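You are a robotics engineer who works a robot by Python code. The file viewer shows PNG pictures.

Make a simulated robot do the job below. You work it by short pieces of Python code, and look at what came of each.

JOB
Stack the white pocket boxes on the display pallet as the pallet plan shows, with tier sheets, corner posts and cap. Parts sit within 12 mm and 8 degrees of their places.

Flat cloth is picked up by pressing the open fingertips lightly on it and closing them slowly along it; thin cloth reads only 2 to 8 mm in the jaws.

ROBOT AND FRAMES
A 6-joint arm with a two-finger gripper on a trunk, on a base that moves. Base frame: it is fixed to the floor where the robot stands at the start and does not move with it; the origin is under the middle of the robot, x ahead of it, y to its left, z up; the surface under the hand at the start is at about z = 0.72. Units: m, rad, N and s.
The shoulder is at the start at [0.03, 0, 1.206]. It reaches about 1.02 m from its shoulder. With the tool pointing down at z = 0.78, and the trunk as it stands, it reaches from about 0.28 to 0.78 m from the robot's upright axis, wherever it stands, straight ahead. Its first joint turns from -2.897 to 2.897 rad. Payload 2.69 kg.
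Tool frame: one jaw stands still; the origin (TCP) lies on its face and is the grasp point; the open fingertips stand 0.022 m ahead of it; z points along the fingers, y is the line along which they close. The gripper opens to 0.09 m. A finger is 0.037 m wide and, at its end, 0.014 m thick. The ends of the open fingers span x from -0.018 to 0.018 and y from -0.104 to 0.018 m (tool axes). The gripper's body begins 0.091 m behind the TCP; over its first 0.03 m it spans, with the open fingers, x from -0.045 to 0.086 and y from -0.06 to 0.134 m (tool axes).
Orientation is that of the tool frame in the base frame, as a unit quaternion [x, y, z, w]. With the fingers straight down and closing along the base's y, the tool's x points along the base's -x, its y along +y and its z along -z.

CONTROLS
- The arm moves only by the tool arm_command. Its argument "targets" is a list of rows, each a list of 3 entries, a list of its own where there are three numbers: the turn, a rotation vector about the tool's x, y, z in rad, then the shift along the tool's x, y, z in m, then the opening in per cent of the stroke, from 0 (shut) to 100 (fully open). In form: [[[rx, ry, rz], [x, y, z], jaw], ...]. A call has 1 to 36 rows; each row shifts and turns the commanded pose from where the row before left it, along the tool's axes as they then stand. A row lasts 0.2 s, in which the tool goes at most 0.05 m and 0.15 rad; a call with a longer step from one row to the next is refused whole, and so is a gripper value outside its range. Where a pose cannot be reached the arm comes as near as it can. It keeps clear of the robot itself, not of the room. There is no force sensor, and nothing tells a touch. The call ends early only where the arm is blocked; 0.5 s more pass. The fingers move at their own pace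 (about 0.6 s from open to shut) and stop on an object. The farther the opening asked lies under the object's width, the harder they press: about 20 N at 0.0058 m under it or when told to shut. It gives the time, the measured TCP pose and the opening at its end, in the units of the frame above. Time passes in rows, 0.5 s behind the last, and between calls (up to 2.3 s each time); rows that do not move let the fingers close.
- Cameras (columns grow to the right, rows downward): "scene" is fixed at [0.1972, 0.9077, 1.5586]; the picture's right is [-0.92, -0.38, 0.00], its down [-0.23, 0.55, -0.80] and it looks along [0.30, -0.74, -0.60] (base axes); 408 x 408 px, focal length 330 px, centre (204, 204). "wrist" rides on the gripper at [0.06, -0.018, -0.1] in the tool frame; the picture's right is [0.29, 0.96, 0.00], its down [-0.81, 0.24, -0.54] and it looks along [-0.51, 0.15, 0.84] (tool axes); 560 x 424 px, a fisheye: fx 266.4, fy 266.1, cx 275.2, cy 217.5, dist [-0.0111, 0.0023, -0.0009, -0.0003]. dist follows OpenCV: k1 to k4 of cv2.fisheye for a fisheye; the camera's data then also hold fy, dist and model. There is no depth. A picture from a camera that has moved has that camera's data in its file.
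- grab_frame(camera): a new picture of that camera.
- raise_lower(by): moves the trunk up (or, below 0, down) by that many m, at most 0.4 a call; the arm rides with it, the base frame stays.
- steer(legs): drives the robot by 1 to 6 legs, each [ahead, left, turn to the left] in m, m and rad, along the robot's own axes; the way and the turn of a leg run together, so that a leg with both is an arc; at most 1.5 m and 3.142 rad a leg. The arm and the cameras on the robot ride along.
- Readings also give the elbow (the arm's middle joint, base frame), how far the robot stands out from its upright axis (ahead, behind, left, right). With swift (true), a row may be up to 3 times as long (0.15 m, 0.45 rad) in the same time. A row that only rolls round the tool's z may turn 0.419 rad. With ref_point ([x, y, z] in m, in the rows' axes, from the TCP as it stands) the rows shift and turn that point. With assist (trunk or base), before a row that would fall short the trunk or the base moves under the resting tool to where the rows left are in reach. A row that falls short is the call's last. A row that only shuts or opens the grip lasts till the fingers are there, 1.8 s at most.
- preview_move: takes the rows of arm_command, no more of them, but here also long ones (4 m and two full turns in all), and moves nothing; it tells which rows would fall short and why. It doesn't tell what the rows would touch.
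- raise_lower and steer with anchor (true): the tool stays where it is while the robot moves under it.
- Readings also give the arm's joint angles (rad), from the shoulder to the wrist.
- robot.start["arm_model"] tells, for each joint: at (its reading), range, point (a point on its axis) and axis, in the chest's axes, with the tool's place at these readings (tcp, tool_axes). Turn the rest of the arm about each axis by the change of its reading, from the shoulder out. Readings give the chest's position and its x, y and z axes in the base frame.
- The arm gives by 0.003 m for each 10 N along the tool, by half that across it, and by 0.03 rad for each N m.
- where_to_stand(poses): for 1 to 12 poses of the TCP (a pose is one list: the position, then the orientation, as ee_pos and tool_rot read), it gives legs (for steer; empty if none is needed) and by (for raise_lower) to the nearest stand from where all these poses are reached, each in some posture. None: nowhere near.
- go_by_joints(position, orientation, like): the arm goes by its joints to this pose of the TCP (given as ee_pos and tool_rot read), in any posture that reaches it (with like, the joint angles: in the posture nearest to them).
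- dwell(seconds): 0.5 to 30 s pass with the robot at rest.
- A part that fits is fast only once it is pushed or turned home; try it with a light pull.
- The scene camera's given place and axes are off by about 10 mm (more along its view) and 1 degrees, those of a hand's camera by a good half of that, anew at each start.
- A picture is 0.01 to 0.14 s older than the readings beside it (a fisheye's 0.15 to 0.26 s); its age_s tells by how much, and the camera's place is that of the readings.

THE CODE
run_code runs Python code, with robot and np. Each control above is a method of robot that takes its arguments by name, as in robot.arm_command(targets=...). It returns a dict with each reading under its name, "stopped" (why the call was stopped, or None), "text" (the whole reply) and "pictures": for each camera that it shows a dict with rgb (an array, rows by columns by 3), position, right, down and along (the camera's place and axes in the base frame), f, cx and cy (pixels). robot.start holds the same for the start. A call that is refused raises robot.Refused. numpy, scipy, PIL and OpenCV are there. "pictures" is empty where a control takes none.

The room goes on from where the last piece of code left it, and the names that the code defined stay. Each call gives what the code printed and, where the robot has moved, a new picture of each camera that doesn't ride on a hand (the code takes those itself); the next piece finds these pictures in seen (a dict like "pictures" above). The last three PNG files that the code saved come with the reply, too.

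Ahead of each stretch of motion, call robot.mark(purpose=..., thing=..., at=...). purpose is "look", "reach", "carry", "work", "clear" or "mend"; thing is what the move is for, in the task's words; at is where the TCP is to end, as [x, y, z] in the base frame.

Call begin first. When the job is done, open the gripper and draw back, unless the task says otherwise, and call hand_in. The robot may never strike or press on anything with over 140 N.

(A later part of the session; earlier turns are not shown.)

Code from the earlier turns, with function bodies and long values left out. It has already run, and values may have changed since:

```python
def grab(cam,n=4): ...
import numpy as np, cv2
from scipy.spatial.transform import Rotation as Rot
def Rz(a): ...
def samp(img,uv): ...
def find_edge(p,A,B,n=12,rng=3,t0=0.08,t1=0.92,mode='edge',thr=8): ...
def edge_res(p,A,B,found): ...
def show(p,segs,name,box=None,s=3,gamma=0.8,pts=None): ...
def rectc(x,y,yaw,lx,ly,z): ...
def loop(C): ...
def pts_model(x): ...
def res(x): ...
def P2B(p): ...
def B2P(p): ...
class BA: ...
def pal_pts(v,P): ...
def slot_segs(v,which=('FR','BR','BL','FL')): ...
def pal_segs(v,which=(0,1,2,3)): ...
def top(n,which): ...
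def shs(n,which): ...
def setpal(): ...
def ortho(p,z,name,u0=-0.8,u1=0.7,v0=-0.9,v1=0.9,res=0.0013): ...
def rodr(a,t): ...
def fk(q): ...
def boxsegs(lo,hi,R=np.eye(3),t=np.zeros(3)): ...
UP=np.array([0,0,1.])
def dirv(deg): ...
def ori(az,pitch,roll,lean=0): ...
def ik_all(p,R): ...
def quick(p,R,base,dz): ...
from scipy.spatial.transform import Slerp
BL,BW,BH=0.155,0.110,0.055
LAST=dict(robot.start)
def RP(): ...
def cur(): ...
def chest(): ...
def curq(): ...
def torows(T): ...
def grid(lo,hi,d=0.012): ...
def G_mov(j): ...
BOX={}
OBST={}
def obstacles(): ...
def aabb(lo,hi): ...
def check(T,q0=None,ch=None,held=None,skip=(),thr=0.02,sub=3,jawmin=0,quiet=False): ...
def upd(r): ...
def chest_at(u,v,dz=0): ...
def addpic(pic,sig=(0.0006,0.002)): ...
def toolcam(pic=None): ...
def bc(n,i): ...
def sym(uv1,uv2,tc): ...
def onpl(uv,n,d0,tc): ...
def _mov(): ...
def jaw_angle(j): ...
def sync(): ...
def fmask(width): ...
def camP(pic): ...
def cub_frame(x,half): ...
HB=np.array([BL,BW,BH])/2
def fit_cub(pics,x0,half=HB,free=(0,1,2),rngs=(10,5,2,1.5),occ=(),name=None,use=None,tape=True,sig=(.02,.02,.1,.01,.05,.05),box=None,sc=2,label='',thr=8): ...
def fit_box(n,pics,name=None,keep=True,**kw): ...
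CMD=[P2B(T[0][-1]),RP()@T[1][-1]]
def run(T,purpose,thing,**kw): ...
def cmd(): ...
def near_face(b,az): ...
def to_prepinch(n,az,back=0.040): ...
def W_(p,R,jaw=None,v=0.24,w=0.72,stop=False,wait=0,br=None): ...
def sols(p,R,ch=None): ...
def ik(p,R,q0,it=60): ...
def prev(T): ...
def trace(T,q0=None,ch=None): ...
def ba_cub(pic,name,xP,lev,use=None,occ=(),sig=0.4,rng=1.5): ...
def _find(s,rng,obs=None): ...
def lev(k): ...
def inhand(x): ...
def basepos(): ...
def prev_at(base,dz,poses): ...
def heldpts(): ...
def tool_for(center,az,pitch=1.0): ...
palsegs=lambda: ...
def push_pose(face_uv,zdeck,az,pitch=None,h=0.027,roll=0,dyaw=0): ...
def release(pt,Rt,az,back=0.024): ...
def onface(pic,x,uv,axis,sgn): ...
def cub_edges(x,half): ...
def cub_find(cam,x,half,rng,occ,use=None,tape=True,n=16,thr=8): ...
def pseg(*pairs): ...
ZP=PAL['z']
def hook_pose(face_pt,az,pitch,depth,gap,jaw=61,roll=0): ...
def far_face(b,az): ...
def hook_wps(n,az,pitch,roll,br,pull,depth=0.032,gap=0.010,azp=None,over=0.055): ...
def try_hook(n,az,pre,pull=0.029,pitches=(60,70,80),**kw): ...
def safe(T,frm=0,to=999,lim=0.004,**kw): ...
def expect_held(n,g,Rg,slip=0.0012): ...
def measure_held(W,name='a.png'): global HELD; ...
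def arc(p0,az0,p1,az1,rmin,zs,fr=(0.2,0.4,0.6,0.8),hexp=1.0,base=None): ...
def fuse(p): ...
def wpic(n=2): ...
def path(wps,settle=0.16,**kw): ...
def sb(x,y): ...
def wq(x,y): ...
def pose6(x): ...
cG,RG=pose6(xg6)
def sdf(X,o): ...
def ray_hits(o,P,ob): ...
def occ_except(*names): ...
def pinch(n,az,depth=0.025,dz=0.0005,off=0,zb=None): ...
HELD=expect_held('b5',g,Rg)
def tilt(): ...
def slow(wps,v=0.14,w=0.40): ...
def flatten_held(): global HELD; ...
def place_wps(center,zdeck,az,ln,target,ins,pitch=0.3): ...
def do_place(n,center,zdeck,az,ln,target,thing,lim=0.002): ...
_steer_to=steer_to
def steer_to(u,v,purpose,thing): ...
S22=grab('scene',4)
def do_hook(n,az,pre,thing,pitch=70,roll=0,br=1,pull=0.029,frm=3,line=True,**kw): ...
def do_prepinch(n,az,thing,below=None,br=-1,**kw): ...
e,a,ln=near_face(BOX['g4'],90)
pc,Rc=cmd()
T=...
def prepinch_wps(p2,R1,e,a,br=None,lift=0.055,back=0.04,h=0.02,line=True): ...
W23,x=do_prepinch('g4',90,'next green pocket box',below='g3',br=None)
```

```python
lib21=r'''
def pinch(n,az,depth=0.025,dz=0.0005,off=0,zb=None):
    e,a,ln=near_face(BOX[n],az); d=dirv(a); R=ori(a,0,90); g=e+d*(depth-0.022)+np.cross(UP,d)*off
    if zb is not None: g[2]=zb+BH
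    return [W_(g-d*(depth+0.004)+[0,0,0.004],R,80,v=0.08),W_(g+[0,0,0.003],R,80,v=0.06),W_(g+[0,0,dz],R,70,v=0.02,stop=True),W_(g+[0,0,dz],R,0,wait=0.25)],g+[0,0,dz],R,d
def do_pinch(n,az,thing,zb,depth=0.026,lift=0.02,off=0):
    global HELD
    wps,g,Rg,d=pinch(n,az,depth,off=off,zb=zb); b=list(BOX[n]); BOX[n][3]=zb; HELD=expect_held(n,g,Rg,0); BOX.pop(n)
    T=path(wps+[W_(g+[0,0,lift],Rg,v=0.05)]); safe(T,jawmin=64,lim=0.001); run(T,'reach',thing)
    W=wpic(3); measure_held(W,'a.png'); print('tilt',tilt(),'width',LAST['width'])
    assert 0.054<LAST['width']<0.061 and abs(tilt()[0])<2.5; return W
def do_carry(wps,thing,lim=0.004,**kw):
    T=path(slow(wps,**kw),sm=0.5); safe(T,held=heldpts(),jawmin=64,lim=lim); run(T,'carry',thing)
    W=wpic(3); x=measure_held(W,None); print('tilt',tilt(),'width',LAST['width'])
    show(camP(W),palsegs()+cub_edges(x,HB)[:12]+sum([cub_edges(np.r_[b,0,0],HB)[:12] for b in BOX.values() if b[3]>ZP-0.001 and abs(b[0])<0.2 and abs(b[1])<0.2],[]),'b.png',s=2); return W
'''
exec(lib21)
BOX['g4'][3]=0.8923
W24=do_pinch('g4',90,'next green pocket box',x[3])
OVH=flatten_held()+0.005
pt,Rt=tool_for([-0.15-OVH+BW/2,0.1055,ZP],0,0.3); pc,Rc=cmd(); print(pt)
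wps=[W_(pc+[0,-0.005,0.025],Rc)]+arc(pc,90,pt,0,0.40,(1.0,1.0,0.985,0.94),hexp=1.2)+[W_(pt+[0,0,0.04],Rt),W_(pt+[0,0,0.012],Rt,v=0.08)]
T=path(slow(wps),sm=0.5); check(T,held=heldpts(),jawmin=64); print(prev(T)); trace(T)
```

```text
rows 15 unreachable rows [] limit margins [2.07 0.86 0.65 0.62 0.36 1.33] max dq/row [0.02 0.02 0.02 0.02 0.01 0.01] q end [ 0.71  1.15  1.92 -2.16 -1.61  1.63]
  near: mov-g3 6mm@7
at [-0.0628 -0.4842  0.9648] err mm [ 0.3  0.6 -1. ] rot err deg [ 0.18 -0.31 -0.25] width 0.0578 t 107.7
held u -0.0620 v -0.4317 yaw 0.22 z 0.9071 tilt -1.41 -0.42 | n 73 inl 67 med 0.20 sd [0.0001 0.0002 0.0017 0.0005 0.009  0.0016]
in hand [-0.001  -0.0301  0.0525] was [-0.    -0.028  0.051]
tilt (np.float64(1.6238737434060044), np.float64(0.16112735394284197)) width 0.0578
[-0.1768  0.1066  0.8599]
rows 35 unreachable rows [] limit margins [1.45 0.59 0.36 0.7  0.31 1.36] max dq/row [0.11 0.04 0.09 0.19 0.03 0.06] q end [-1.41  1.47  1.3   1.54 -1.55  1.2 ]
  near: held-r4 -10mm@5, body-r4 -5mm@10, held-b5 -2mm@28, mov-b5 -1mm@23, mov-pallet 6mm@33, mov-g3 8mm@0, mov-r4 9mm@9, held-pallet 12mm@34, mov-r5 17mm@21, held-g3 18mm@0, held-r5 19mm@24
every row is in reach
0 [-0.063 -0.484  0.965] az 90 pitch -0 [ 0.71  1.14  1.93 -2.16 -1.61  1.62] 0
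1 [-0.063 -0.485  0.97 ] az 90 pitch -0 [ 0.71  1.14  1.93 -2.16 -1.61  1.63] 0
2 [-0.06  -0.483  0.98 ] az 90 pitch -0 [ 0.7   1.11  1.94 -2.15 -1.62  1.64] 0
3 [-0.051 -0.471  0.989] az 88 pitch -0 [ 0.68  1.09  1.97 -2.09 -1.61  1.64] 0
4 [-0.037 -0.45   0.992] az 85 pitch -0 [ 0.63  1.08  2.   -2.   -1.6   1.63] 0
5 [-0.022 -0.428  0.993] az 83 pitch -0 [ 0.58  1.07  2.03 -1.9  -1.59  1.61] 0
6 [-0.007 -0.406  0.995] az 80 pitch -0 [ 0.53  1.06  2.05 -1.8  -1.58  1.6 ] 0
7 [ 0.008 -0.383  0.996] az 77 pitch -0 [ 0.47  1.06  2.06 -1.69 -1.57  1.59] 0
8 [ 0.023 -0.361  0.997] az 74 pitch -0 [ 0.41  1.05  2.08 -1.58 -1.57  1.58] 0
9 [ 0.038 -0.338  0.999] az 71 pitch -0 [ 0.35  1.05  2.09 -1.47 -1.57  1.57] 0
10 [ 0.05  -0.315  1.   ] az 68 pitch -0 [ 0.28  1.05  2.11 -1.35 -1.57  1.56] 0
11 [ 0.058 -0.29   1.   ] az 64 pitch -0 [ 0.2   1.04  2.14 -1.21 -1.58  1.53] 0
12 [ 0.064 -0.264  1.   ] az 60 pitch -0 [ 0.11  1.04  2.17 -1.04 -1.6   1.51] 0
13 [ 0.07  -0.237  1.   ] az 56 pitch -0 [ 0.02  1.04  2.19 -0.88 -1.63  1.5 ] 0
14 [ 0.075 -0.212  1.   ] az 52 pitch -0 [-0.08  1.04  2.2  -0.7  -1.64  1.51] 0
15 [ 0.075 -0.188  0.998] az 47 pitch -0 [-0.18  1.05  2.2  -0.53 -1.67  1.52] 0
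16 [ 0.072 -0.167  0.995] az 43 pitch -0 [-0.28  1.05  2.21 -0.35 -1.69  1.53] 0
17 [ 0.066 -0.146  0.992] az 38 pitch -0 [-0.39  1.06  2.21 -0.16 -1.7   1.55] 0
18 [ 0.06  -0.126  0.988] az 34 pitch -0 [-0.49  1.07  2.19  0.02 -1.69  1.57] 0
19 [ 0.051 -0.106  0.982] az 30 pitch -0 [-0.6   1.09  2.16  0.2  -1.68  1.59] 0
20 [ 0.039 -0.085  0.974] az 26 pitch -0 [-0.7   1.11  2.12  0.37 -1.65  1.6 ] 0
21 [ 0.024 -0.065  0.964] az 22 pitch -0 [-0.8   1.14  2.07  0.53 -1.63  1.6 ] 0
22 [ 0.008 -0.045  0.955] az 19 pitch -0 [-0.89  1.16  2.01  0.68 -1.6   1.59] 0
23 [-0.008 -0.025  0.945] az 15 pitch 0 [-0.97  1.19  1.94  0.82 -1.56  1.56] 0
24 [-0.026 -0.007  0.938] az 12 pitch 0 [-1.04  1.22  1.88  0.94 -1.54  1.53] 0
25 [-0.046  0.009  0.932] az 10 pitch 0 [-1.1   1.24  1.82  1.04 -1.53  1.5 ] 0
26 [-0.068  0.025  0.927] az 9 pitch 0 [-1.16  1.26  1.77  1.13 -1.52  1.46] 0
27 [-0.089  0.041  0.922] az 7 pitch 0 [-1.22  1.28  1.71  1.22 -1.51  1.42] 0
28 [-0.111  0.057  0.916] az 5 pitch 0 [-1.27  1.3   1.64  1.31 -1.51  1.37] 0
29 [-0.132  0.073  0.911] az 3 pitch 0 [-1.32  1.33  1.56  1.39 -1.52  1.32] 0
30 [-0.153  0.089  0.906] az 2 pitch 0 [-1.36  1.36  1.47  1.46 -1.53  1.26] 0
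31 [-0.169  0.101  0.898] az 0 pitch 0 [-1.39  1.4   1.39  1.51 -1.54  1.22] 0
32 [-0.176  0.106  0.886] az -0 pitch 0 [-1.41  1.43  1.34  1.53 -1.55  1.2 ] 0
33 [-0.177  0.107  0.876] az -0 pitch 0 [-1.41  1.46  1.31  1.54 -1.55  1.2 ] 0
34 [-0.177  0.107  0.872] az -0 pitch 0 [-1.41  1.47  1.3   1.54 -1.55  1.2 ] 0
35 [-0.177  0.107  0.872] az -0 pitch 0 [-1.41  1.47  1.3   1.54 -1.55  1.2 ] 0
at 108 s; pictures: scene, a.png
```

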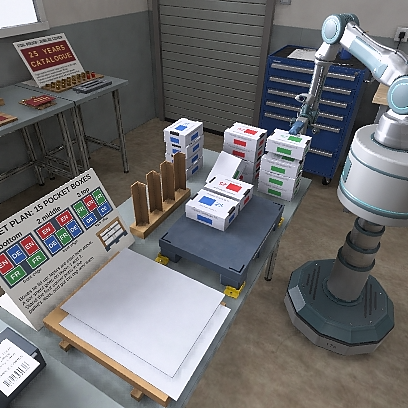

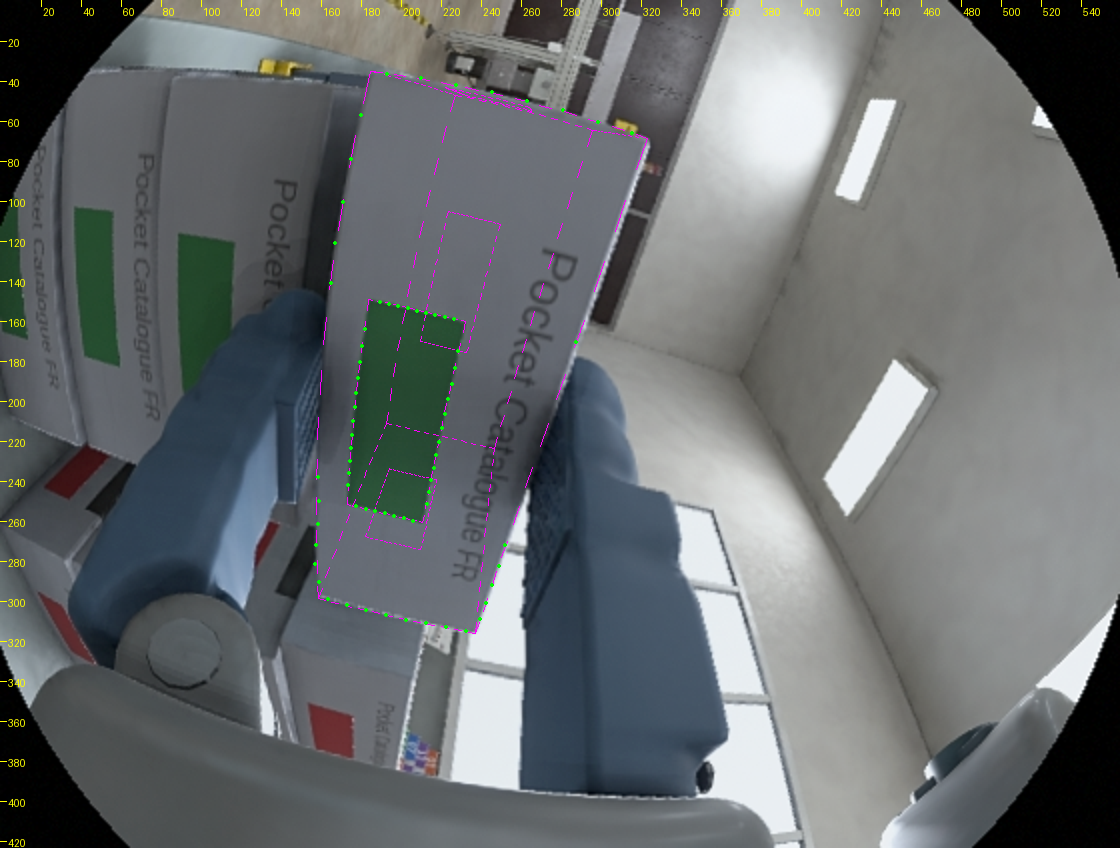

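```python
def lane_to_front(pc,pt,zc):
    v1=pt[1]
    return [W_(pc+[0,-0.003,zc-pc[2]-0.004],ori(90,0,90)),W_([-0.06,-0.27,zc],ori(84,0,90)),W_([-0.085,min(v1-0.06,-0.02),zc-0.015],ori(58,0,90)),W_([-0.15,v1,pt[2]+0.085],ori(20,0,90))]
wps=lane_to_front(pc,pt,0.995)+[W_(pt+[0,0,0.04],Rt),W_(pt+[0,0,0.012],Rt,v=0.08)]
T=path(slow(wps),sm=0.5); check(T,held=heldpts(),jawmin=64); print(prev(T))
```

```text
rows 36 unreachable rows [] limit margins [1.45 0.59 0.22 0.7  0.19 1.37] max dq/row [0.11 0.04 0.09 0.18 0.05 0.06] q end [-1.41  1.47  1.3   1.54 -1.55  1.2 ]
  near: mov-pallet 6mm@34, mov-g3 8mm@0, held-pallet 12mm@35, held-g3 18mm@0
every row is in reach
at 108 s; pictures: scene
```

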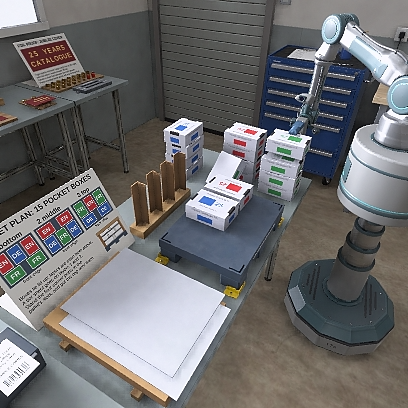

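```python
W25=do_carry(wps,'green FR pocket box')
```

```text
rows 36 unreachable rows [] limit margins [1.45 0.59 0.22 0.7  0.19 1.37] max dq/row [0.11 0.04 0.09 0.18 0.05 0.06] q end [-1.41  1.47  1.3   1.54 -1.55  1.2 ]
  near: mov-pallet 6mm@34, mov-g3 8mm@0, held-pallet 12mm@35, held-g3 18mm@0
OFF [-0.0776 -0.0734  0.9854] [-0.1768  0.1066  0.8719] time: 112.5
ee_pos: [0.3695, -0.025, 0.9854]
tool_rot: [0.205, 0.677, 0.676, 0.204]
width: 0.0578
joint angles: [-0.508, 1.091, 0.0, 2.332, -0.496, -1.82, 1.44]
elbow: [0.2912, -0.1938, 1.3597]
out of reach, approached as far as the arm can: row 18 (row 18: the arm would meet the robot's body; short by 0.021 m and 0.035 rad)
joints allow a turn about the tool's z of: [0.0, -4.363]
trunk travel left (down, up): [-0.275, 0.265]
robot x, y, heading: [-0.0688, -0.3811, -0.004]
stands out: [0.463, 0.27, 0.379, 0.27]
chest position: [-0.0655, -0.3738, 1.2068]
chest axes: [[1.0, -0.0018, -0.0033], [0.0018, 1.0, -0.0017], [0.0033, 0.0017, 1.0]]
Traceback (most recent call last):
  File "code73", line 1, in <module>
    W25=do_carry(wps,'green FR pocket box')
RuntimeError: off
at 113 s; pictures: scene
```

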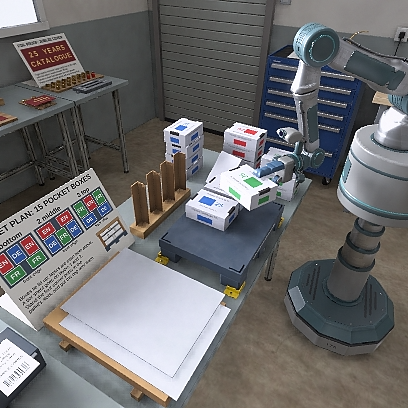

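```python
W26=wpic(2); measure_held(W26,None); print(tilt()); flatten_held()
CMD[:]=[np.array(LAST['ee_pos']),Rot.from_quat(LAST['tool_rot']).as_matrix()]
pc,Rc=cmd(); print(pc,Rc[:,2])
wps=[W_([-0.065,0.01,0.975],ori(47,0,90)),W_([-0.13,0.10,0.945],ori(20,0,90)),W_(pt+[0,0,0.04],Rt),W_(pt+[0,0,0.012],Rt,v=0.08)]
T=path(slow(wps),sm=0.5); check(T,held=heldpts(),jawmin=64); print(prev(T)); trace(T)
```

```text
held u -0.0545 v -0.0278 yaw -26.22 z 0.9279 tilt -0.44 0.00 | n 74 inl 65 med 0.20 sd [0.0001 0.0001 0.0016 0.0005 0.0101 0.0013]
in hand [-0.0008 -0.0289  0.0522] was [-0.001  -0.0286  0.0525]
(np.float64(0.4057258809171731), np.float64(0.10287102273894895))
[-0.0785 -0.0741  0.9843] [ 0.4475  0.8943 -0.0006]
rows 19 unreachable rows [] limit margins [1.46 0.6  0.24 1.33 0.18 1.4 ] max dq/row [0.1  0.04 0.09 0.18 0.05 0.06] q end [-1.41  1.46  1.32  1.53 -1.55  1.21]
  near: mov-pallet 6mm@17, held-pallet 12mm@18, held-b5 15mm@12
every row is in reach
0 [-0.078 -0.074  0.984] az 63 pitch 0 [-0.51  1.09  2.33 -0.5  -1.82  1.44] 0
1 [-0.078 -0.069  0.984] az 62 pitch 0 [-0.52  1.1   2.32 -0.46 -1.82  1.45] 0
2 [-0.075 -0.055  0.982] az 60 pitch 0 [-0.59  1.1   2.3  -0.34 -1.82  1.49] 0
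3 [-0.072 -0.032  0.98 ] az 55 pitch 0 [-0.68  1.1   2.26 -0.16 -1.8   1.54] 0
4 [-0.069 -0.009  0.977] az 51 pitch 0 [-0.78  1.11  2.21  0.01 -1.75  1.57] 0
5 [-0.07   0.011  0.973] az 46 pitch 0 [-0.86  1.11  2.16  0.18 -1.71  1.6 ] 0
6 [-0.078  0.028  0.969] az 42 pitch 0 [-0.95  1.13  2.11  0.35 -1.67  1.61] 0
7 [-0.089  0.044  0.964] az 37 pitch 0 [-1.04  1.14  2.06  0.52 -1.62  1.6 ] 0
8 [-0.1    0.059  0.959] az 32 pitch 0 [-1.12  1.16  1.99  0.67 -1.58  1.58] 0
9 [-0.111  0.074  0.954] az 28 pitch 0 [-1.18  1.18  1.92  0.82 -1.54  1.54] 0
10 [-0.122  0.088  0.948] az 23 pitch 0 [-1.24  1.2   1.83  0.96 -1.51  1.48] 0
11 [-0.133  0.098  0.941] az 19 pitch 0 [-1.29  1.23  1.74  1.09 -1.49  1.43] 0
12 [-0.144  0.102  0.932] az 14 pitch 0 [-1.32  1.27  1.66  1.2  -1.49  1.38] 0
13 [-0.154  0.103  0.922] az 10 pitch 0 [-1.35  1.3   1.58  1.31 -1.5   1.33] 0
14 [-0.164  0.105  0.912] az 5 pitch 0 [-1.38  1.34  1.5   1.42 -1.52  1.28] 0
15 [-0.172  0.106  0.901] az 2 pitch 0 [-1.4   1.39  1.42  1.49 -1.54  1.23] 0
16 [-0.176  0.107  0.887] az 0 pitch 0 [-1.41  1.43  1.36  1.53 -1.55  1.21] 0
17 [-0.177  0.107  0.877] az -0 pitch 0 [-1.41  1.45  1.33  1.53 -1.55  1.21] 0
18 [-0.177  0.107  0.872] az -0 pitch 0 [-1.41  1.46  1.32  1.53 -1.55  1.21] 0
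19 [-0.177  0.107  0.872] az -0 pitch 0 [-1.41  1.46  1.32  1.53 -1.55  1.21] 0
at 113 s; pictures: scene
```

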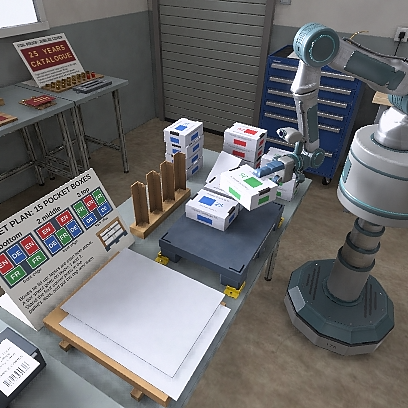

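```python
wps=[W_([-0.05,-0.02,0.982],ori(60,0,90)),W_([-0.055,0.035,0.975],ori(45,0,90)),W_([-0.13,0.105,0.945],ori(20,0,90)),W_(pt+[0,0,0.04],Rt),W_(pt+[0,0,0.012],Rt,v=0.08)]
W25=do_carry(wps,'green FR pocket box')
```

```text
rows 21 unreachable rows [] limit margins [1.46 0.6  0.25 1.33 0.19 1.41] max dq/row [0.08 0.04 0.08 0.16 0.04 0.05] q end [-1.41  1.46  1.32  1.53 -1.55  1.21]
  near: mov-pallet 6mm@19, held-pallet 12mm@20, held-b5 15mm@14
at [-0.1741  0.1066  0.8703] err mm [ 2.8 -0.  -1.6] rot err deg [-0.25  0.03  0.2 ] width 0.0578 t 116.9
held u -0.1231 v 0.1062 yaw -89.34 z 0.8126 tilt -1.48 -0.41 | n 72 inl 61 med 0.25 sd [0.0002 0.0001 0.0017 0.0006 0.0106 0.0016]
in hand [-0.0006 -0.0296  0.0523] was [-0.0008 -0.0285  0.0522]
tilt (np.float64(1.146935619672072), np.float64(0.19732813768636875)) width 0.0578
at 117 s; pictures: scene, b.png
```

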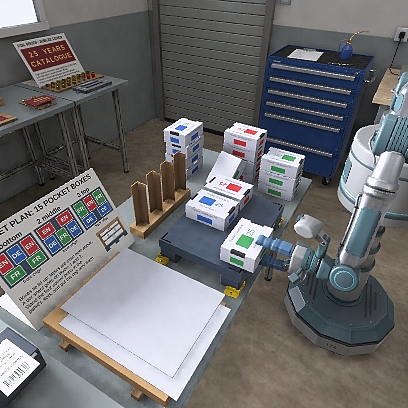

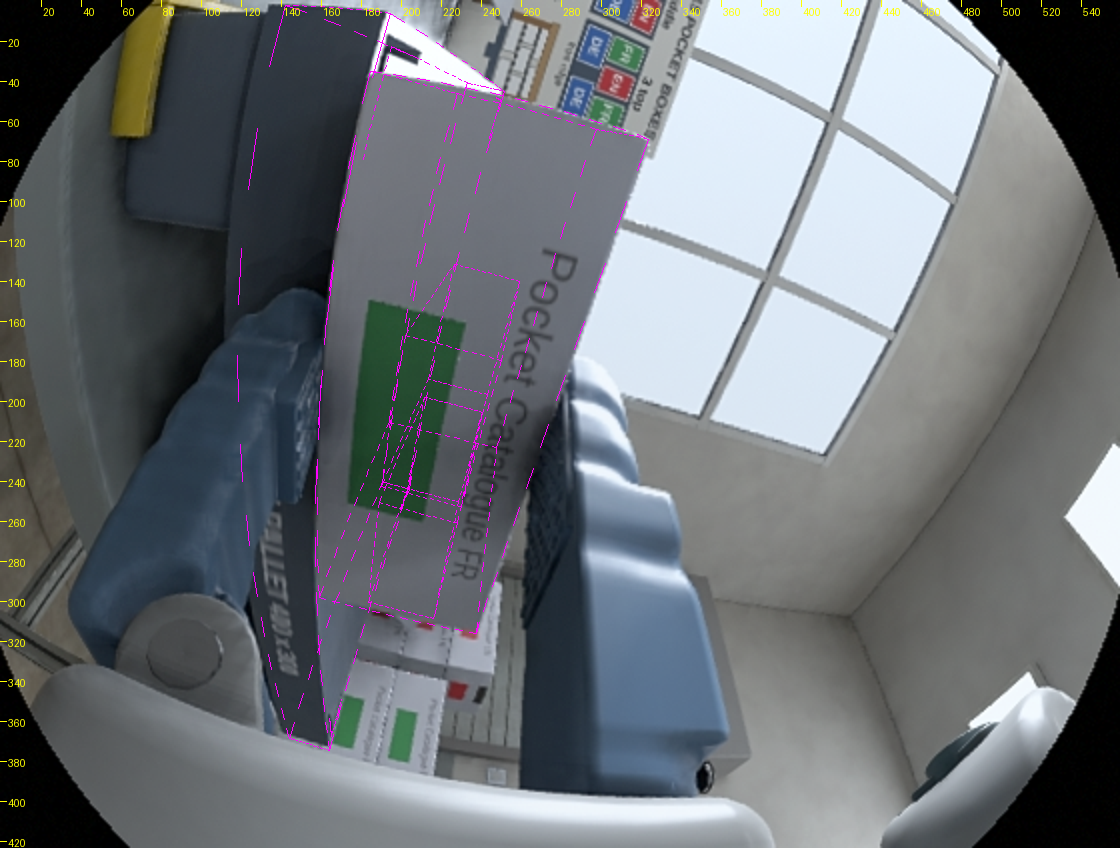

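```python
W27,S27=do_place('g4',(-0.15-OVH+BW/2,0.1055),ZP,0,BW,(-0.0805,0.1055),'green FR pocket box')
```

```text
rows 27 unreachable rows [] limit margins [1.39 0.57 0.96 0.8  0.44 1.78] max dq/row [0.03 0.05 0.05 0.11 0.08 0.22] q end [-1.3   1.13  1.51  2.06 -0.69 -0.84]
  near: mov-pallet 4mm@0
rows 27 unreachable rows [] limit margins [1.39 0.57 0.96 0.8  0.44 1.78] max dq/row [0.03 0.05 0.05 0.11 0.08 0.22] q end [-1.3   1.13  1.51  2.06 -0.69 -0.84]
  near: mov-g4 8mm@26, fix-g4 11mm@26
rows 32 unreachable rows [] limit margins [1.39 0.57 0.96 0.8  0.44 1.78] max dq/row [0.03 0.05 0.05 0.1  0.08 0.23] q end [-1.21  1.14  1.47  2.04 -0.66 -0.91]
  near: mov-pallet 13mm@31, fix-pallet 15mm@31
at [-0.1614  0.1345  0.8434] err mm [0.4 0.2 3.4] rot err deg [-0.17 -0.07 -0.07] width 0.0554 t 123.9
g4 u -0.0823 v 0.1070 yaw 91.83 z 0.8063 tilt -0.24 -0.43 | n 52 inl 43 med 0.23 sd [0.0005 0.0004 0.0102 0.0002 0.0021 0.0048]
at 124 s; pictures: scene, a.png
```

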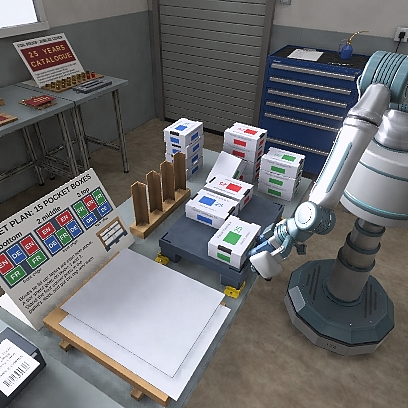

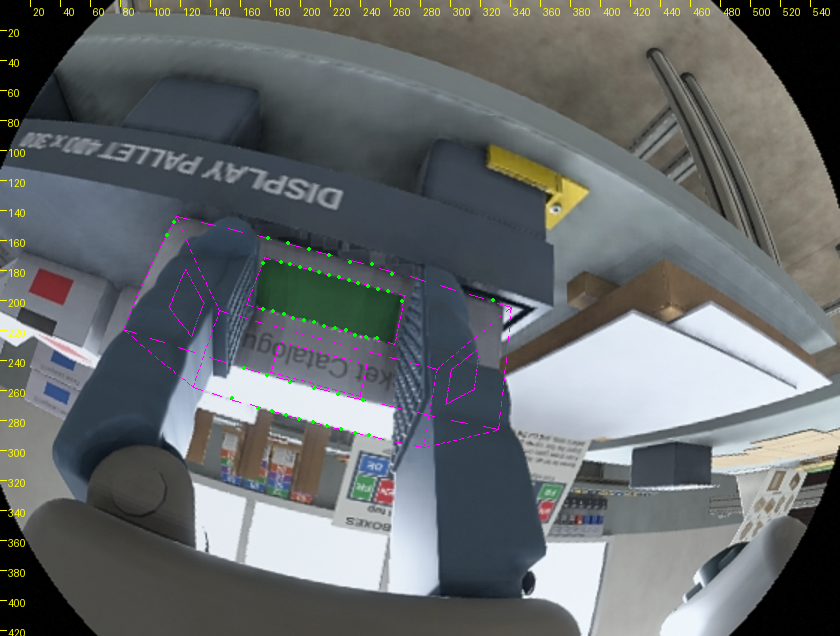

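```python
BOX['g4'][2]=np.pi/2; fit_box('g4',[S27],rngs=(2,1.5))
pc,Rc=cmd()
pre=[W_(pc+[-0.012,0,0.012],Rc,v=0.1),W_(pc+[-0.005,-0.02,0.09],Rc)]
for line in (True,False):
    h,p2,R1=hook_wps('g3',90,60,0,-1,0.038,depth=0.036); h[0]['line']=line
    T=path(pre+h[:2]); check(T,frm=2); print(prev(T))
trace(T)
```

```text
g4 u -0.0812 v 0.1030 yaw 89.84 z 0.8036 tilt 0.00 0.00 | n 102 inl 94 med 0.12 sd [0.0002 0.0004 0.0042]
rows 25 unreachable rows [] limit margins [1.64 0.92 0.06 0.78 1.32 2.04] max dq/row [0.11 0.09 0.11 0.22 0.01 0.11] q end [ 0.03  0.77  2.37 -1.48 -0.53  0.  ]
  near: mov-g3 6mm@24, fix-g3 7mm@24, mov-g4 14mm@2, fix-g4 15mm@2
every row is in reach
rows 25 unreachable rows [] limit margins [1.64 0.92 0.17 0.78 1.32 2.04] max dq/row [0.07 0.09 0.07 0.22 0.01 0.11] q end [ 0.03  0.77  2.37 -1.48 -0.53  0.  ]
  near: mov-g3 6mm@24, fix-g3 7mm@24, mov-g4 14mm@2, fix-g4 15mm@2
every row is in reach
0 [-0.161  0.135  0.842] az 3 pitch 55 [-1.22  1.14  1.45  2.05 -0.68 -0.93] 61
1 [-0.165  0.135  0.846] az 3 pitch 55 [-1.22  1.13  1.47  2.05 -0.67 -0.92] 61
2 [-0.17   0.131  0.868] az 3 pitch 55 [-1.23  1.08  1.51  2.07 -0.68 -0.93] 61
3 [-0.166  0.121  0.907] az 3 pitch 55 [-1.22  0.99  1.58  2.08 -0.68 -0.96] 61
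4 [-0.142  0.109  0.936] az 4 pitch 53 [-1.18  0.93  1.63  2.01 -0.69 -0.96] 61
5 [-0.1    0.095  0.95 ] az 6 pitch 48 [-1.13  0.9   1.67  1.84 -0.68 -0.91] 61
6 [-0.057  0.08   0.962] az 8 pitch 44 [-1.06  0.89  1.71  1.64 -0.67 -0.84] 61
7 [-0.017  0.064  0.975] az 11 pitch 40 [-0.99  0.87  1.76  1.42 -0.66 -0.77] 61
8 [0.017 0.046 0.985] az 14 pitch 37 [-0.92  0.85  1.81  1.2  -0.65 -0.7 ] 61
9 [0.044 0.027 0.993] az 18 pitch 35 [-0.85  0.83  1.85  0.99 -0.64 -0.63] 61
10 [0.064 0.008 0.998] az 22 pitch 34 [-0.78  0.82  1.9   0.77 -0.63 -0.56] 61
11 [ 0.078 -0.013  0.999] az 26 pitch 33 [-0.7   0.8   1.94  0.55 -0.63 -0.48] 61
12 [ 0.085 -0.035  0.998] az 30 pitch 34 [-0.63  0.78  1.99  0.33 -0.62 -0.41] 61
13 [ 0.087 -0.059  0.995] az 35 pitch 35 [-0.56  0.76  2.03  0.11 -0.61 -0.34] 61
14 [ 0.082 -0.085  0.989] az 39 pitch 37 [-0.49  0.74  2.08 -0.11 -0.6  -0.27] 61
15 [ 0.072 -0.113  0.982] az 44 pitch 40 [-0.42  0.72  2.12 -0.33 -0.59 -0.2 ] 61
16 [ 0.056 -0.142  0.975] az 49 pitch 43 [-0.35  0.71  2.17 -0.55 -0.58 -0.13] 61
17 [ 0.036 -0.173  0.967] az 55 pitch 47 [-0.27  0.69  2.21 -0.77 -0.57 -0.05] 61
18 [ 0.012 -0.206  0.959] az 62 pitch 50 [-0.2   0.67  2.26 -0.99 -0.56  0.02] 61
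19 [-0.017 -0.239  0.952] az 69 pitch 54 [-0.13  0.65  2.3  -1.21 -0.55  0.09] 61
20 [-0.048 -0.273  0.947] az 78 pitch 57 [-0.06  0.63  2.35 -1.42 -0.54  0.16] 61
21 [-0.077 -0.304  0.941] az 86 pitch 59 [ 0.    0.63  2.39 -1.6  -0.53  0.21] 61
22 [-0.09  -0.317  0.923] az 90 pitch 60 [ 0.03  0.67  2.39 -1.62 -0.53  0.16] 61
23 [-0.091 -0.317  0.899] az 90 pitch 60 [ 0.03  0.74  2.38 -1.53 -0.53  0.05] 61
24 [-0.091 -0.317  0.888] az 90 pitch 60 [ 0.03  0.77  2.37 -1.49 -0.53  0.01] 61
25 [-0.091 -0.317  0.888] az 90 pitch 60 [ 0.03  0.77  2.37 -1.48 -0.53  0.  ] 61
at 124 s; pictures: scene
```

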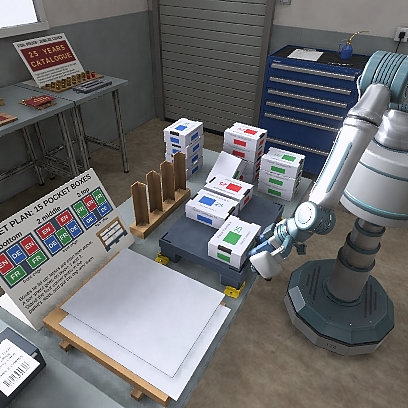

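```python
BOX['g4'][1]=0.105
def bend(T):
    cp,cR=chest(); q=curq(); m=0
    for i in range(1,len(T[0])):
        rv=Rot.from_matrix(T[1][i-1].T@T[1][i]).as_rotvec()
        for s in (0.33,0.67,1): q,e=ik(cR.T@(T[0][i-1]+s*(T[0][i]-T[0][i-1])-cp),cR.T@T[1][i-1]@Rot.from_rotvec(s*rv).as_matrix(),q)
        if abs(q[5]+np.sign(q[4])*np.pi/2)<0.9: m=max(m,abs(q[4])-0.25*max(0,abs(q[5]+np.sign(q[4])*np.pi/2)-0.15))
    return m
_safe=safe
def safe(T,**kw):
    _safe(T,**kw); m=bend(T)
    if m>1.72: print('wrist bend toward the housing',round(m,2))
    if m>1.79: raise RuntimeError('wrist bend')
W28=do_hook('g3',90,pre,'next green pocket box',pitch=60,br=-1,pull=0.037,frm=2,depth=0.036)
print(BOX['g3']); BOX['g3'][:3]=[-0.0603,-0.4365,np.radians(0.3)]
W29,x=do_prepinch('g3',90,'next green pocket box',below='g2',br=None)
```

```text
rows 25 unreachable rows [] limit margins [1.64 0.92 0.06 0.78 1.32 2.04] max dq/row [0.11 0.09 0.11 0.22 0.01 0.11] q end [ 0.03  0.77  2.37 -1.48 -0.53  0.  ]
  near: mov-g3 6mm@24, fix-g3 7mm@24, mov-g4 14mm@2, fix-g4 15mm@2
rows 30 unreachable rows [] limit margins [1.64 0.92 0.06 0.78 1.32 2.04] max dq/row [0.11 0.09 0.11 0.22 0.01 0.11] q end [ 0.17  0.77  2.37 -1.62 -0.53  0.  ]
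  near: mov-g4 13mm@2, fix-g4 15mm@2
at [-0.0914 -0.3651  0.8902] err mm [-0.6 -0.9  1.3] rot err deg [ 0.01 -0.37 -0.05] width 0.0554 t 130.0
g3 u -0.0601 v -0.4376 yaw 0.13 z 0.8346 tilt 0.00 0.00 | n 18 inl 18 med 0.10 sd [0.0001 0.0002 0.0029 0.0001]
[np.float64(-0.060074752685200544), np.float64(-0.4376280806196758), np.float64(0.0022156940435418466), np.float64(0.8372675552899922)]
rows 17 unreachable rows [] limit margins [2.08 0.73 0.16 0.42 0.37 1.34] max dq/row [0.1  0.07 0.1  0.22 0.14 0.22] q end [ 0.79  1.33  1.7  -2.24 -1.64  1.66]
  near: mov-g3 13mm@2, fix-g3 15mm@2
at [-0.0609 -0.5312  0.8951] err mm [-1.1  0.3 -2.2] rot err deg [ 0.02 -0.24 -0.01] width 0.0716 t 134.7
g3 u -0.0611 v -0.4356 yaw 0.30 z 0.8333 tilt 0.00 0.00 | n 81 inl 78 med 0.18 sd [0.0001 0.0002 0.0001]
g2 u -0.0612 v -0.3966 yaw -0.82 z 0.7761 tilt 0.00 0.00 | n 45 inl 44 med 0.19 sd [0.0001 0.0005 0.0002]
overhang 0.03902148923633847
at 135 s; pictures: scene, a.png, b.png
```

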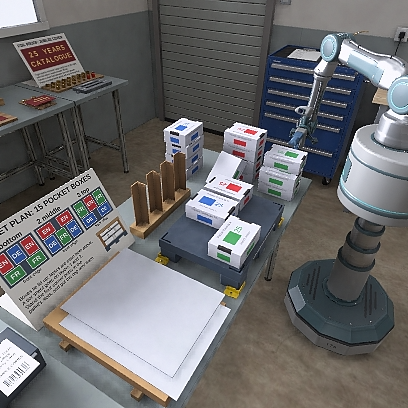

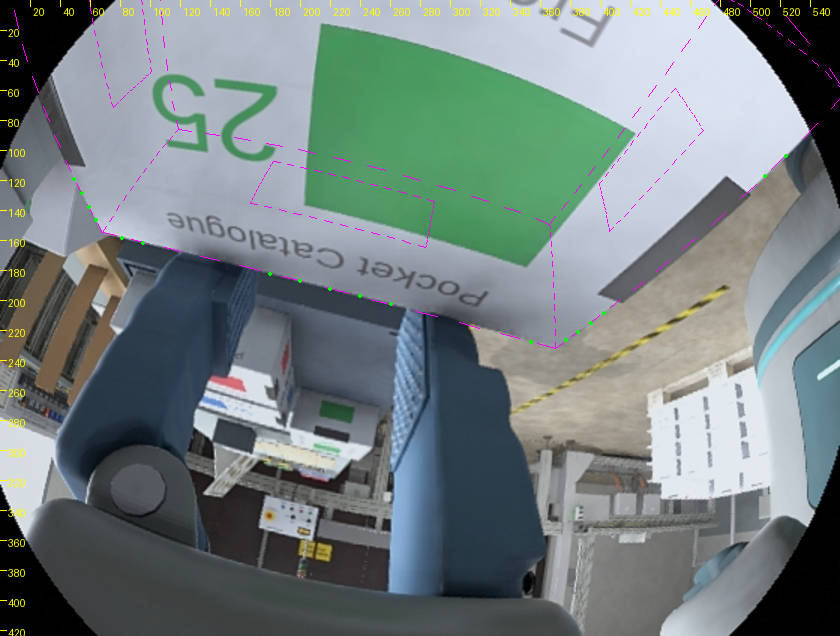

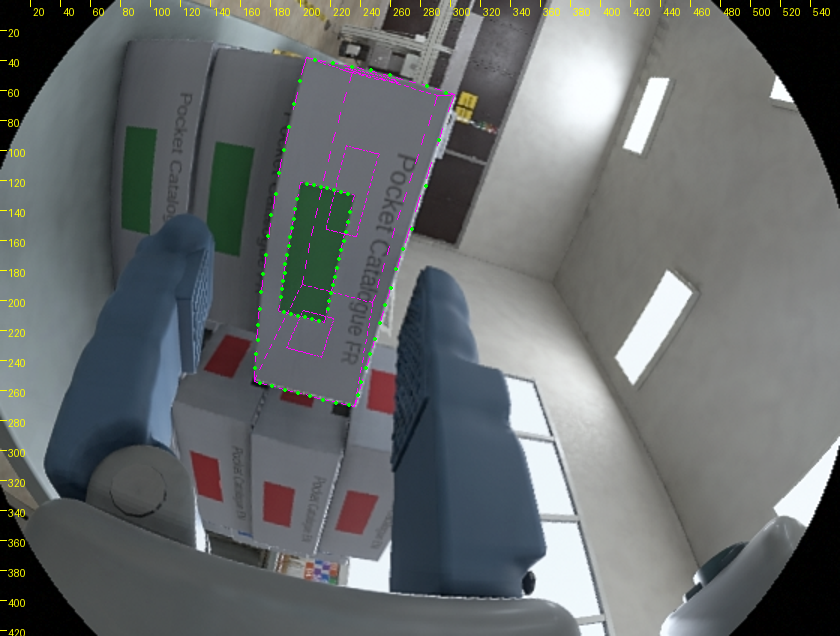

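```python
HP=0.0565; ZT=0.7205
for n in BOX:
    if n not in('r5','b5','g4'): BOX[n][3]=ZT+HP*(int(n[1])-1)+0.0005
OBST['table']=aabb([-0.172,-0.56,0.68],[0.455,0.65,ZT]); OBST['lean']=(cG,RG,HB+0.002)
W30=do_pinch('g3',90,'next green pocket box',x[3],depth=0.030)
OVH=flatten_held()+0.005
pt,Rt=tool_for([-0.15-OVH+BW/2,-0.1055,ZP],0,0.3); pc,Rc=cmd(); print(pt)
for wps in ([W_([-0.062,-0.475,0.965],ori(90,0,90)),W_([-0.01,-0.30,0.975],ori(70,0,90)),W_([0.03,-0.17,0.97],ori(42,0,90)),W_([-0.07,-0.10,0.95],ori(14,0,90)),W_(pt+[0.01,0,0.07],Rt),W_(pt+[0,0,0.012],Rt,v=0.08)],):
    T=path(slow(wps),sm=0.5); check(T,held=heldpts(),jawmin=64); print(prev(T),bend(T)); trace(T)
```

```text
rows 15 unreachable rows [] limit margins [2.08 0.72 0.75 0.63 0.37 1.35] max dq/row [0.02 0.02 0.02 0.02 0.01 0.01] q end [ 0.7   1.29  1.81 -2.15 -1.59  1.6 ]
  near: mov-g2 9mm@7
at [-0.0601 -0.4815  0.9102] err mm [0.8 1.1 1.4] rot err deg [-0.16 -0.09  0.15] width 0.0591 t 138.3
held u -0.0614 v -0.4363 yaw 0.42 z 0.8533 tilt -0.50 0.03 | n 79 inl 67 med 0.20 sd [0.0001 0.0001 0.0015 0.0004 0.007  0.0017]
in hand [ 0.0002 -0.0289  0.046 ] was [ 0.    -0.028  0.047]
tilt (np.float64(0.3715768345700567), np.float64(-0.08934811161979195)) width 0.0591
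[-0.1768 -0.1058  0.8598]
rows 32 unreachable rows [] limit margins [1.48 0.69 0.26 0.71 0.11 1.22] max dq/row [0.12 0.05 0.05 0.21 0.06 0.07] q end [-1.39  1.37  1.98  1.51 -1.58  1.78]
  near: mov-pallet 6mm@30, held-r4 7mm@7, held-pallet 12mm@31, mov-g2 13mm@0, mov-r5 17mm@20
would fall short: row 15, 16, 17, 18, 19, 20, 21, 22, 23, 24, 25, 26, 27, 28, 29, 30, 31 (row 15: the arm would meet the robot's body; short by 0.004 m and 0.017 rad; another posture of the arm reaches the last pose; with assist the robot looks for a place from which the rows are in reach) 1.8906353351762093
0 [-0.061 -0.482  0.91 ] az 90 pitch -0 [ 0.7   1.28  1.83 -2.15 -1.58  1.59] 0
1 [-0.061 -0.481  0.916] az 90 pitch -0 [ 0.7   1.27  1.84 -2.15 -1.59  1.6 ] 0
2 [-0.061 -0.479  0.932] az 90 pitch -0 [ 0.7   1.23  1.87 -2.15 -1.59  1.6 ] 0
3 [-0.06  -0.471  0.953] az 89 pitch -0 [ 0.68  1.18  1.92 -2.12 -1.59  1.6 ] 0
4 [-0.056 -0.454  0.965] az 88 pitch -0 [ 0.65  1.14  1.98 -2.06 -1.58  1.59] 0
5 [-0.048 -0.429  0.968] az 85 pitch -0 [ 0.61  1.13  2.03 -1.97 -1.56  1.55] 0
6 [-0.041 -0.403  0.969] az 82 pitch -0 [ 0.55  1.13  2.08 -1.86 -1.55  1.51] 0
7 [-0.033 -0.377  0.971] az 79 pitch -0 [ 0.49  1.12  2.12 -1.74 -1.55  1.47] 0
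8 [-0.025 -0.351  0.972] az 76 pitch -0 [ 0.42  1.12  2.16 -1.62 -1.56  1.44] 0
9 [-0.017 -0.325  0.974] az 73 pitch -0 [ 0.35  1.11  2.19 -1.5  -1.58  1.41] 0
10 [-0.01  -0.301  0.974] az 69 pitch -0 [ 0.27  1.12  2.22 -1.36 -1.61  1.38] 0
11 [-0.003 -0.278  0.974] az 65 pitch -0 [ 0.19  1.12  2.25 -1.22 -1.65  1.36] 0
12 [ 0.003 -0.258  0.973] az 61 pitch -0 [ 0.1   1.13  2.28 -1.06 -1.7   1.34] 0
13 [ 0.009 -0.237  0.973] az 56 pitch -0 [ 0.01  1.13  2.29 -0.89 -1.75  1.35] 0
14 [ 0.016 -0.217  0.972] az 52 pitch -0 [-0.1   1.13  2.3  -0.71 -1.79  1.38] 0
15 [ 0.022 -0.196  0.971] az 48 pitch -0 [-0.2   1.14  2.29 -0.53 -1.82  1.43] 0
16 [ 0.024 -0.177  0.97 ] az 43 pitch -0 [-0.31  1.14  2.29 -0.34 -1.84  1.48] 0
17 [ 0.017 -0.162  0.968] az 39 pitch -0 [-0.42  1.15  2.29 -0.14 -1.87  1.53] 0
18 [ 0.002 -0.151  0.964] az 34 pitch -0 [-0.53  1.16  2.3   0.06 -1.89  1.59] 0
19 [-0.014 -0.139  0.961] az 30 pitch -0 [-0.66  1.17  2.3   0.27 -1.89  1.66] 0
20 [-0.029 -0.128  0.958] az 25 pitch -0 [-0.77  1.18  2.28  0.47 -1.86  1.71] 0
21 [-0.045 -0.117  0.955] az 21 pitch -0 [-0.89  1.18  2.26  0.66 -1.81  1.75] 0
22 [-0.062 -0.107  0.952] az 17 pitch 0 [-0.99  1.18  2.22  0.84 -1.75  1.76] 0
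23 [-0.083 -0.102  0.947] az 12 pitch 0 [-1.08  1.19  2.19  1.   -1.7   1.77] 0
24 [-0.108 -0.102  0.942] az 8 pitch 0 [-1.17  1.2   2.16  1.16 -1.66  1.78] 0
25 [-0.135 -0.104  0.936] az 5 pitch 0 [-1.26  1.21  2.14  1.31 -1.62  1.77] 0
26 [-0.156 -0.105  0.929] az 2 pitch 0 [-1.33  1.23  2.1   1.42 -1.6   1.76] 0
27 [-0.168 -0.106  0.917] az 0 pitch 0 [-1.36  1.26  2.07  1.48 -1.58  1.76] 0
28 [-0.172 -0.106  0.902] az 0 pitch 0 [-1.37  1.3   2.04  1.49 -1.58  1.77] 0
29 [-0.174 -0.106  0.887] az 0 pitch 0 [-1.38  1.34  2.01  1.5  -1.58  1.77] 0
30 [-0.176 -0.106  0.876] az 0 pitch 0 [-1.38  1.36  1.99  1.5  -1.58  1.78] 0
31 [-0.177 -0.106  0.872] az 0 pitch 0 [-1.39  1.37  1.98  1.51 -1.58  1.78] 0
32 [-0.177 -0.106  0.872] az 0 pitch 0 [-1.39  1.37  1.98  1.51 -1.58  1.78] 0
at 138 s; pictures: scene, a.png
```

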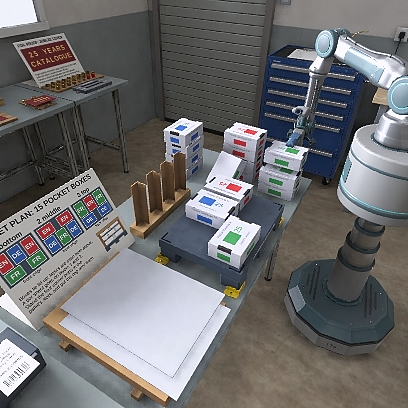

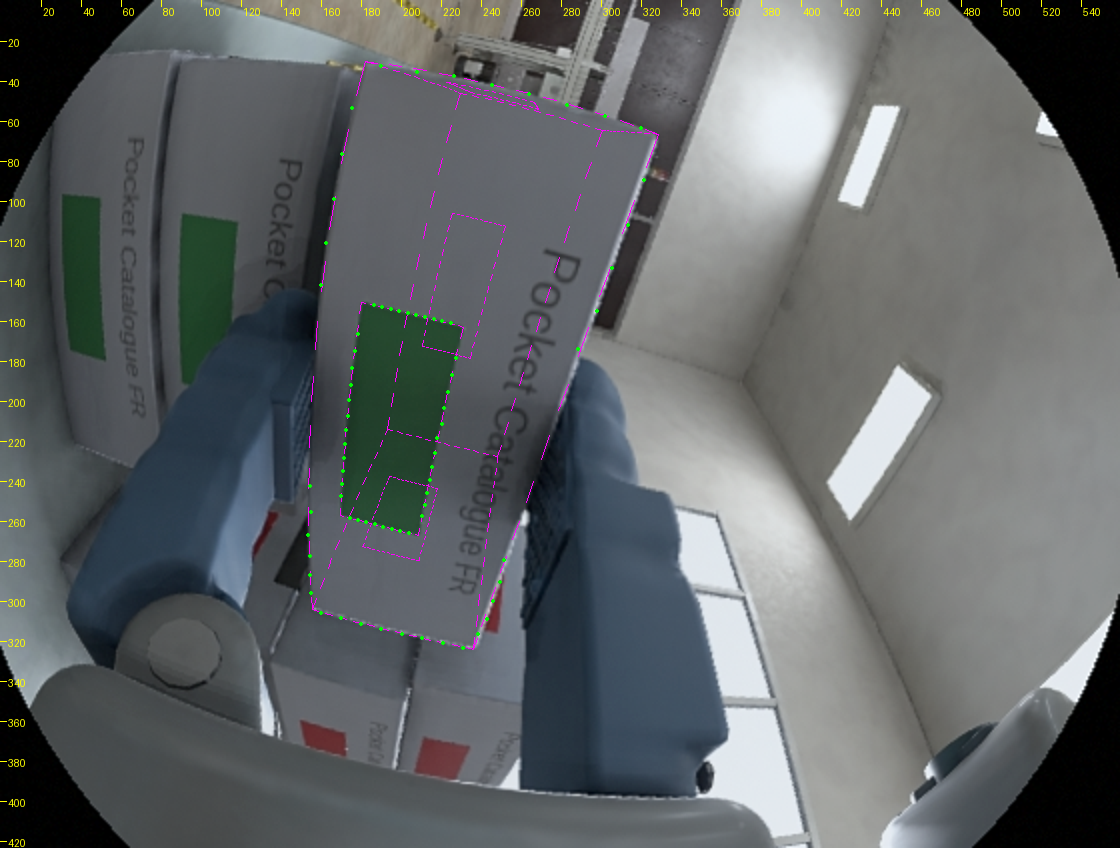

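```python
wps=[W_([-0.062,-0.475,0.975],ori(90,0,90)),W_([-0.03,-0.27,0.995],ori(78,0,90)),W_([0.05,-0.14,1.0],ori(55,0,90)),W_([0.04,-0.085,0.99],ori(33,0,90)),W_([-0.07,-0.075,0.965],ori(13,0,90)),W_(pt+[0.01,0,0.075],Rt),W_(pt+[0,0,0.012],Rt,v=0.08)]
T=path(slow(wps,0.16,0.45),sm=0.5); check(T,held=heldpts(),jawmin=64); print(prev(T),bend(T))
W31=do_carry(wps,'green FR pocket box',v=0.16,w=0.45)
```

```text
rows 33 unreachable rows [] limit margins [1.48 0.69 0.33 0.71 0.31 1.22] max dq/row [0.11 0.06 0.06 0.2  0.02 0.04] q end [-1.39  1.37  1.98  1.51 -1.58  1.78]
  near: mov-pallet 6mm@31, held-pallet 12mm@32, mov-g2 14mm@0
every row is in reach 1.7010605179899472
rows 33 unreachable rows [] limit margins [1.48 0.69 0.33 0.71 0.31 1.22] max dq/row [0.11 0.06 0.06 0.2  0.02 0.04] q end [-1.39  1.37  1.98  1.51 -1.58  1.78]
  near: mov-pallet 6mm@31, held-pallet 12mm@32, mov-g2 14mm@0
at [-0.175  -0.1043  0.8705] err mm [ 1.8  1.4 -1.3] rot err deg [-0.06 -0.25  0.03] width 0.0591 t 146.3
held u -0.1293 v -0.1046 yaw -89.67 z 0.8129 tilt -1.83 -0.12 | n 75 inl 63 med 0.25 sd [0.0001 0.0001 0.0017 0.0005 0.0104 0.0014]
in hand [ 0.0004 -0.0302  0.0464] was [ 0.0002 -0.0285  0.046 ]
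tilt (np.float64(1.7469327839530828), np.float64(0.10567923638778572)) width 0.0591
at 146 s; pictures: scene, b.png
```

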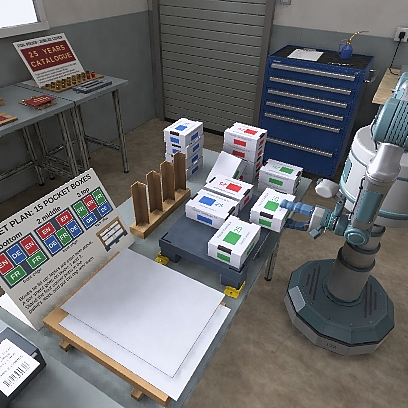

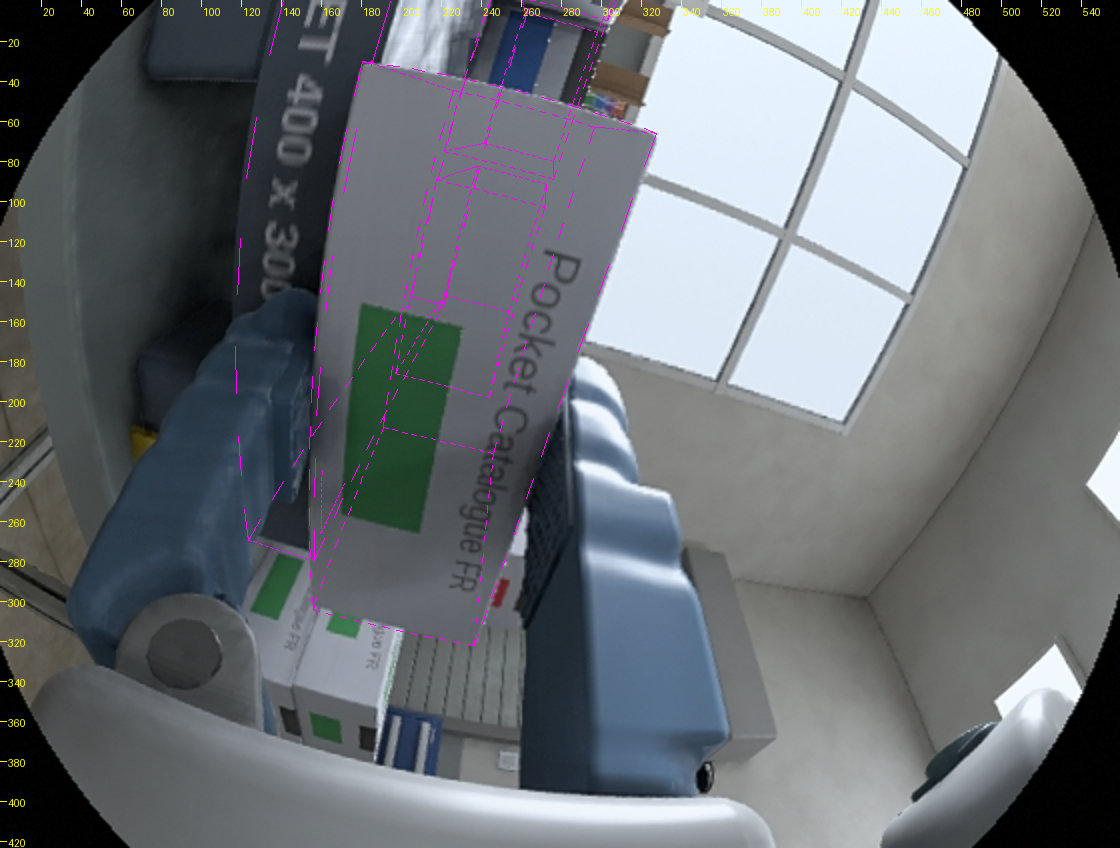

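```python
W32,S32=do_place('g3',(-0.15-OVH+BW/2,-0.1055),ZP,0,BW,(-0.080,-0.1055),'green FR pocket box')
BOX['g3'][2]=np.pi/2; fit_box('g3',[S32],keep=False,rngs=(2,1.5))
pc,Rc=cmd()
pre=[W_(pc+[-0.012,0,0.012],Rc,v=0.1),W_(pc+[0.0,0,0.12],Rc)]
fit_box('r3',[W29,W23,S27],rngs=(4,3,2,1.5),sig=(.004,.004,.03,.01,.05,.05)); fit_box('r4',[W29,W23,S27],rngs=(4,3,2,1.5),sig=(.004,.004,.03,.01,.05,.05))
h,p2,R1=hook_wps('r4',90,60,0,-1,0.038,depth=0.034)
T=path(pre+h); check(T,frm=2,skip=('r4',)); print(prev(T))
```

```text
rows 27 unreachable rows [] limit margins [1.36 0.66 0.3  1.26 0.43 1.21] max dq/row [0.05 0.06 0.05 0.07 0.08 0.18] q end [-1.24  0.95  2.19  1.31 -0.61  0.  ]
  near: mov-pallet 5mm@0
rows 27 unreachable rows [] limit margins [1.36 0.66 0.3  1.26 0.43 1.21] max dq/row [0.05 0.06 0.05 0.07 0.08 0.18] q end [-1.24  0.95  2.19  1.31 -0.61  0.  ]
  near: mov-g3 8mm@26, fix-g3 11mm@26
rows 31 unreachable rows [] limit margins [1.36 0.66 0.3  1.26 0.43 1.21] max dq/row [0.04 0.06 0.05 0.07 0.08 0.18] q end [-1.09  0.96  2.14  1.22 -0.59 -0.07]
  near: mov-pallet 13mm@30, fix-pallet 15mm@30
at [-0.1609 -0.0777  0.8413] err mm [ 0.4 -1.   1.3] rot err deg [-0.12 -0.32 -0.18] width 0.0547 t 152.9
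g3 u -0.0815 v -0.1057 yaw 90.70 z 0.8058 tilt -0.34 -0.28 | n 49 inl 38 med 0.23 sd [0.0005 0.0004 0.0108 0.0002 0.0025 0.005 ]
g3 u -0.0806 v -0.1091 yaw 89.55 z 0.8036 tilt 0.00 0.00 | n 89 inl 77 med 0.12 sd [0.0003 0.0006 0.0053]
r3 u 0.1342 v -0.4412 yaw -1.23 z 0.8340 tilt 0.00 0.00 | n 174 inl 126 med 0.37 sd [0.0003 0.0003 0.0026]
r4 u 0.1321 v -0.4352 yaw -2.09 z 0.8905 tilt 0.00 0.00 | n 210 inl 158 med 0.37 sd [0.0003 0.0003 0.0026]
rows 31 unreachable rows [] limit margins [1.75 1.11 0.07 0.53 1.23 2.08] max dq/row [0.11 0.11 0.09 0.22 0.03 0.14] q end [ 0.21  0.82  1.79 -2.33 -0.76  0.82]
  near: mov-g3 14mm@2, fix-g3 15mm@2
every row is in reach
at 153 s; pictures: scene, a.png
```

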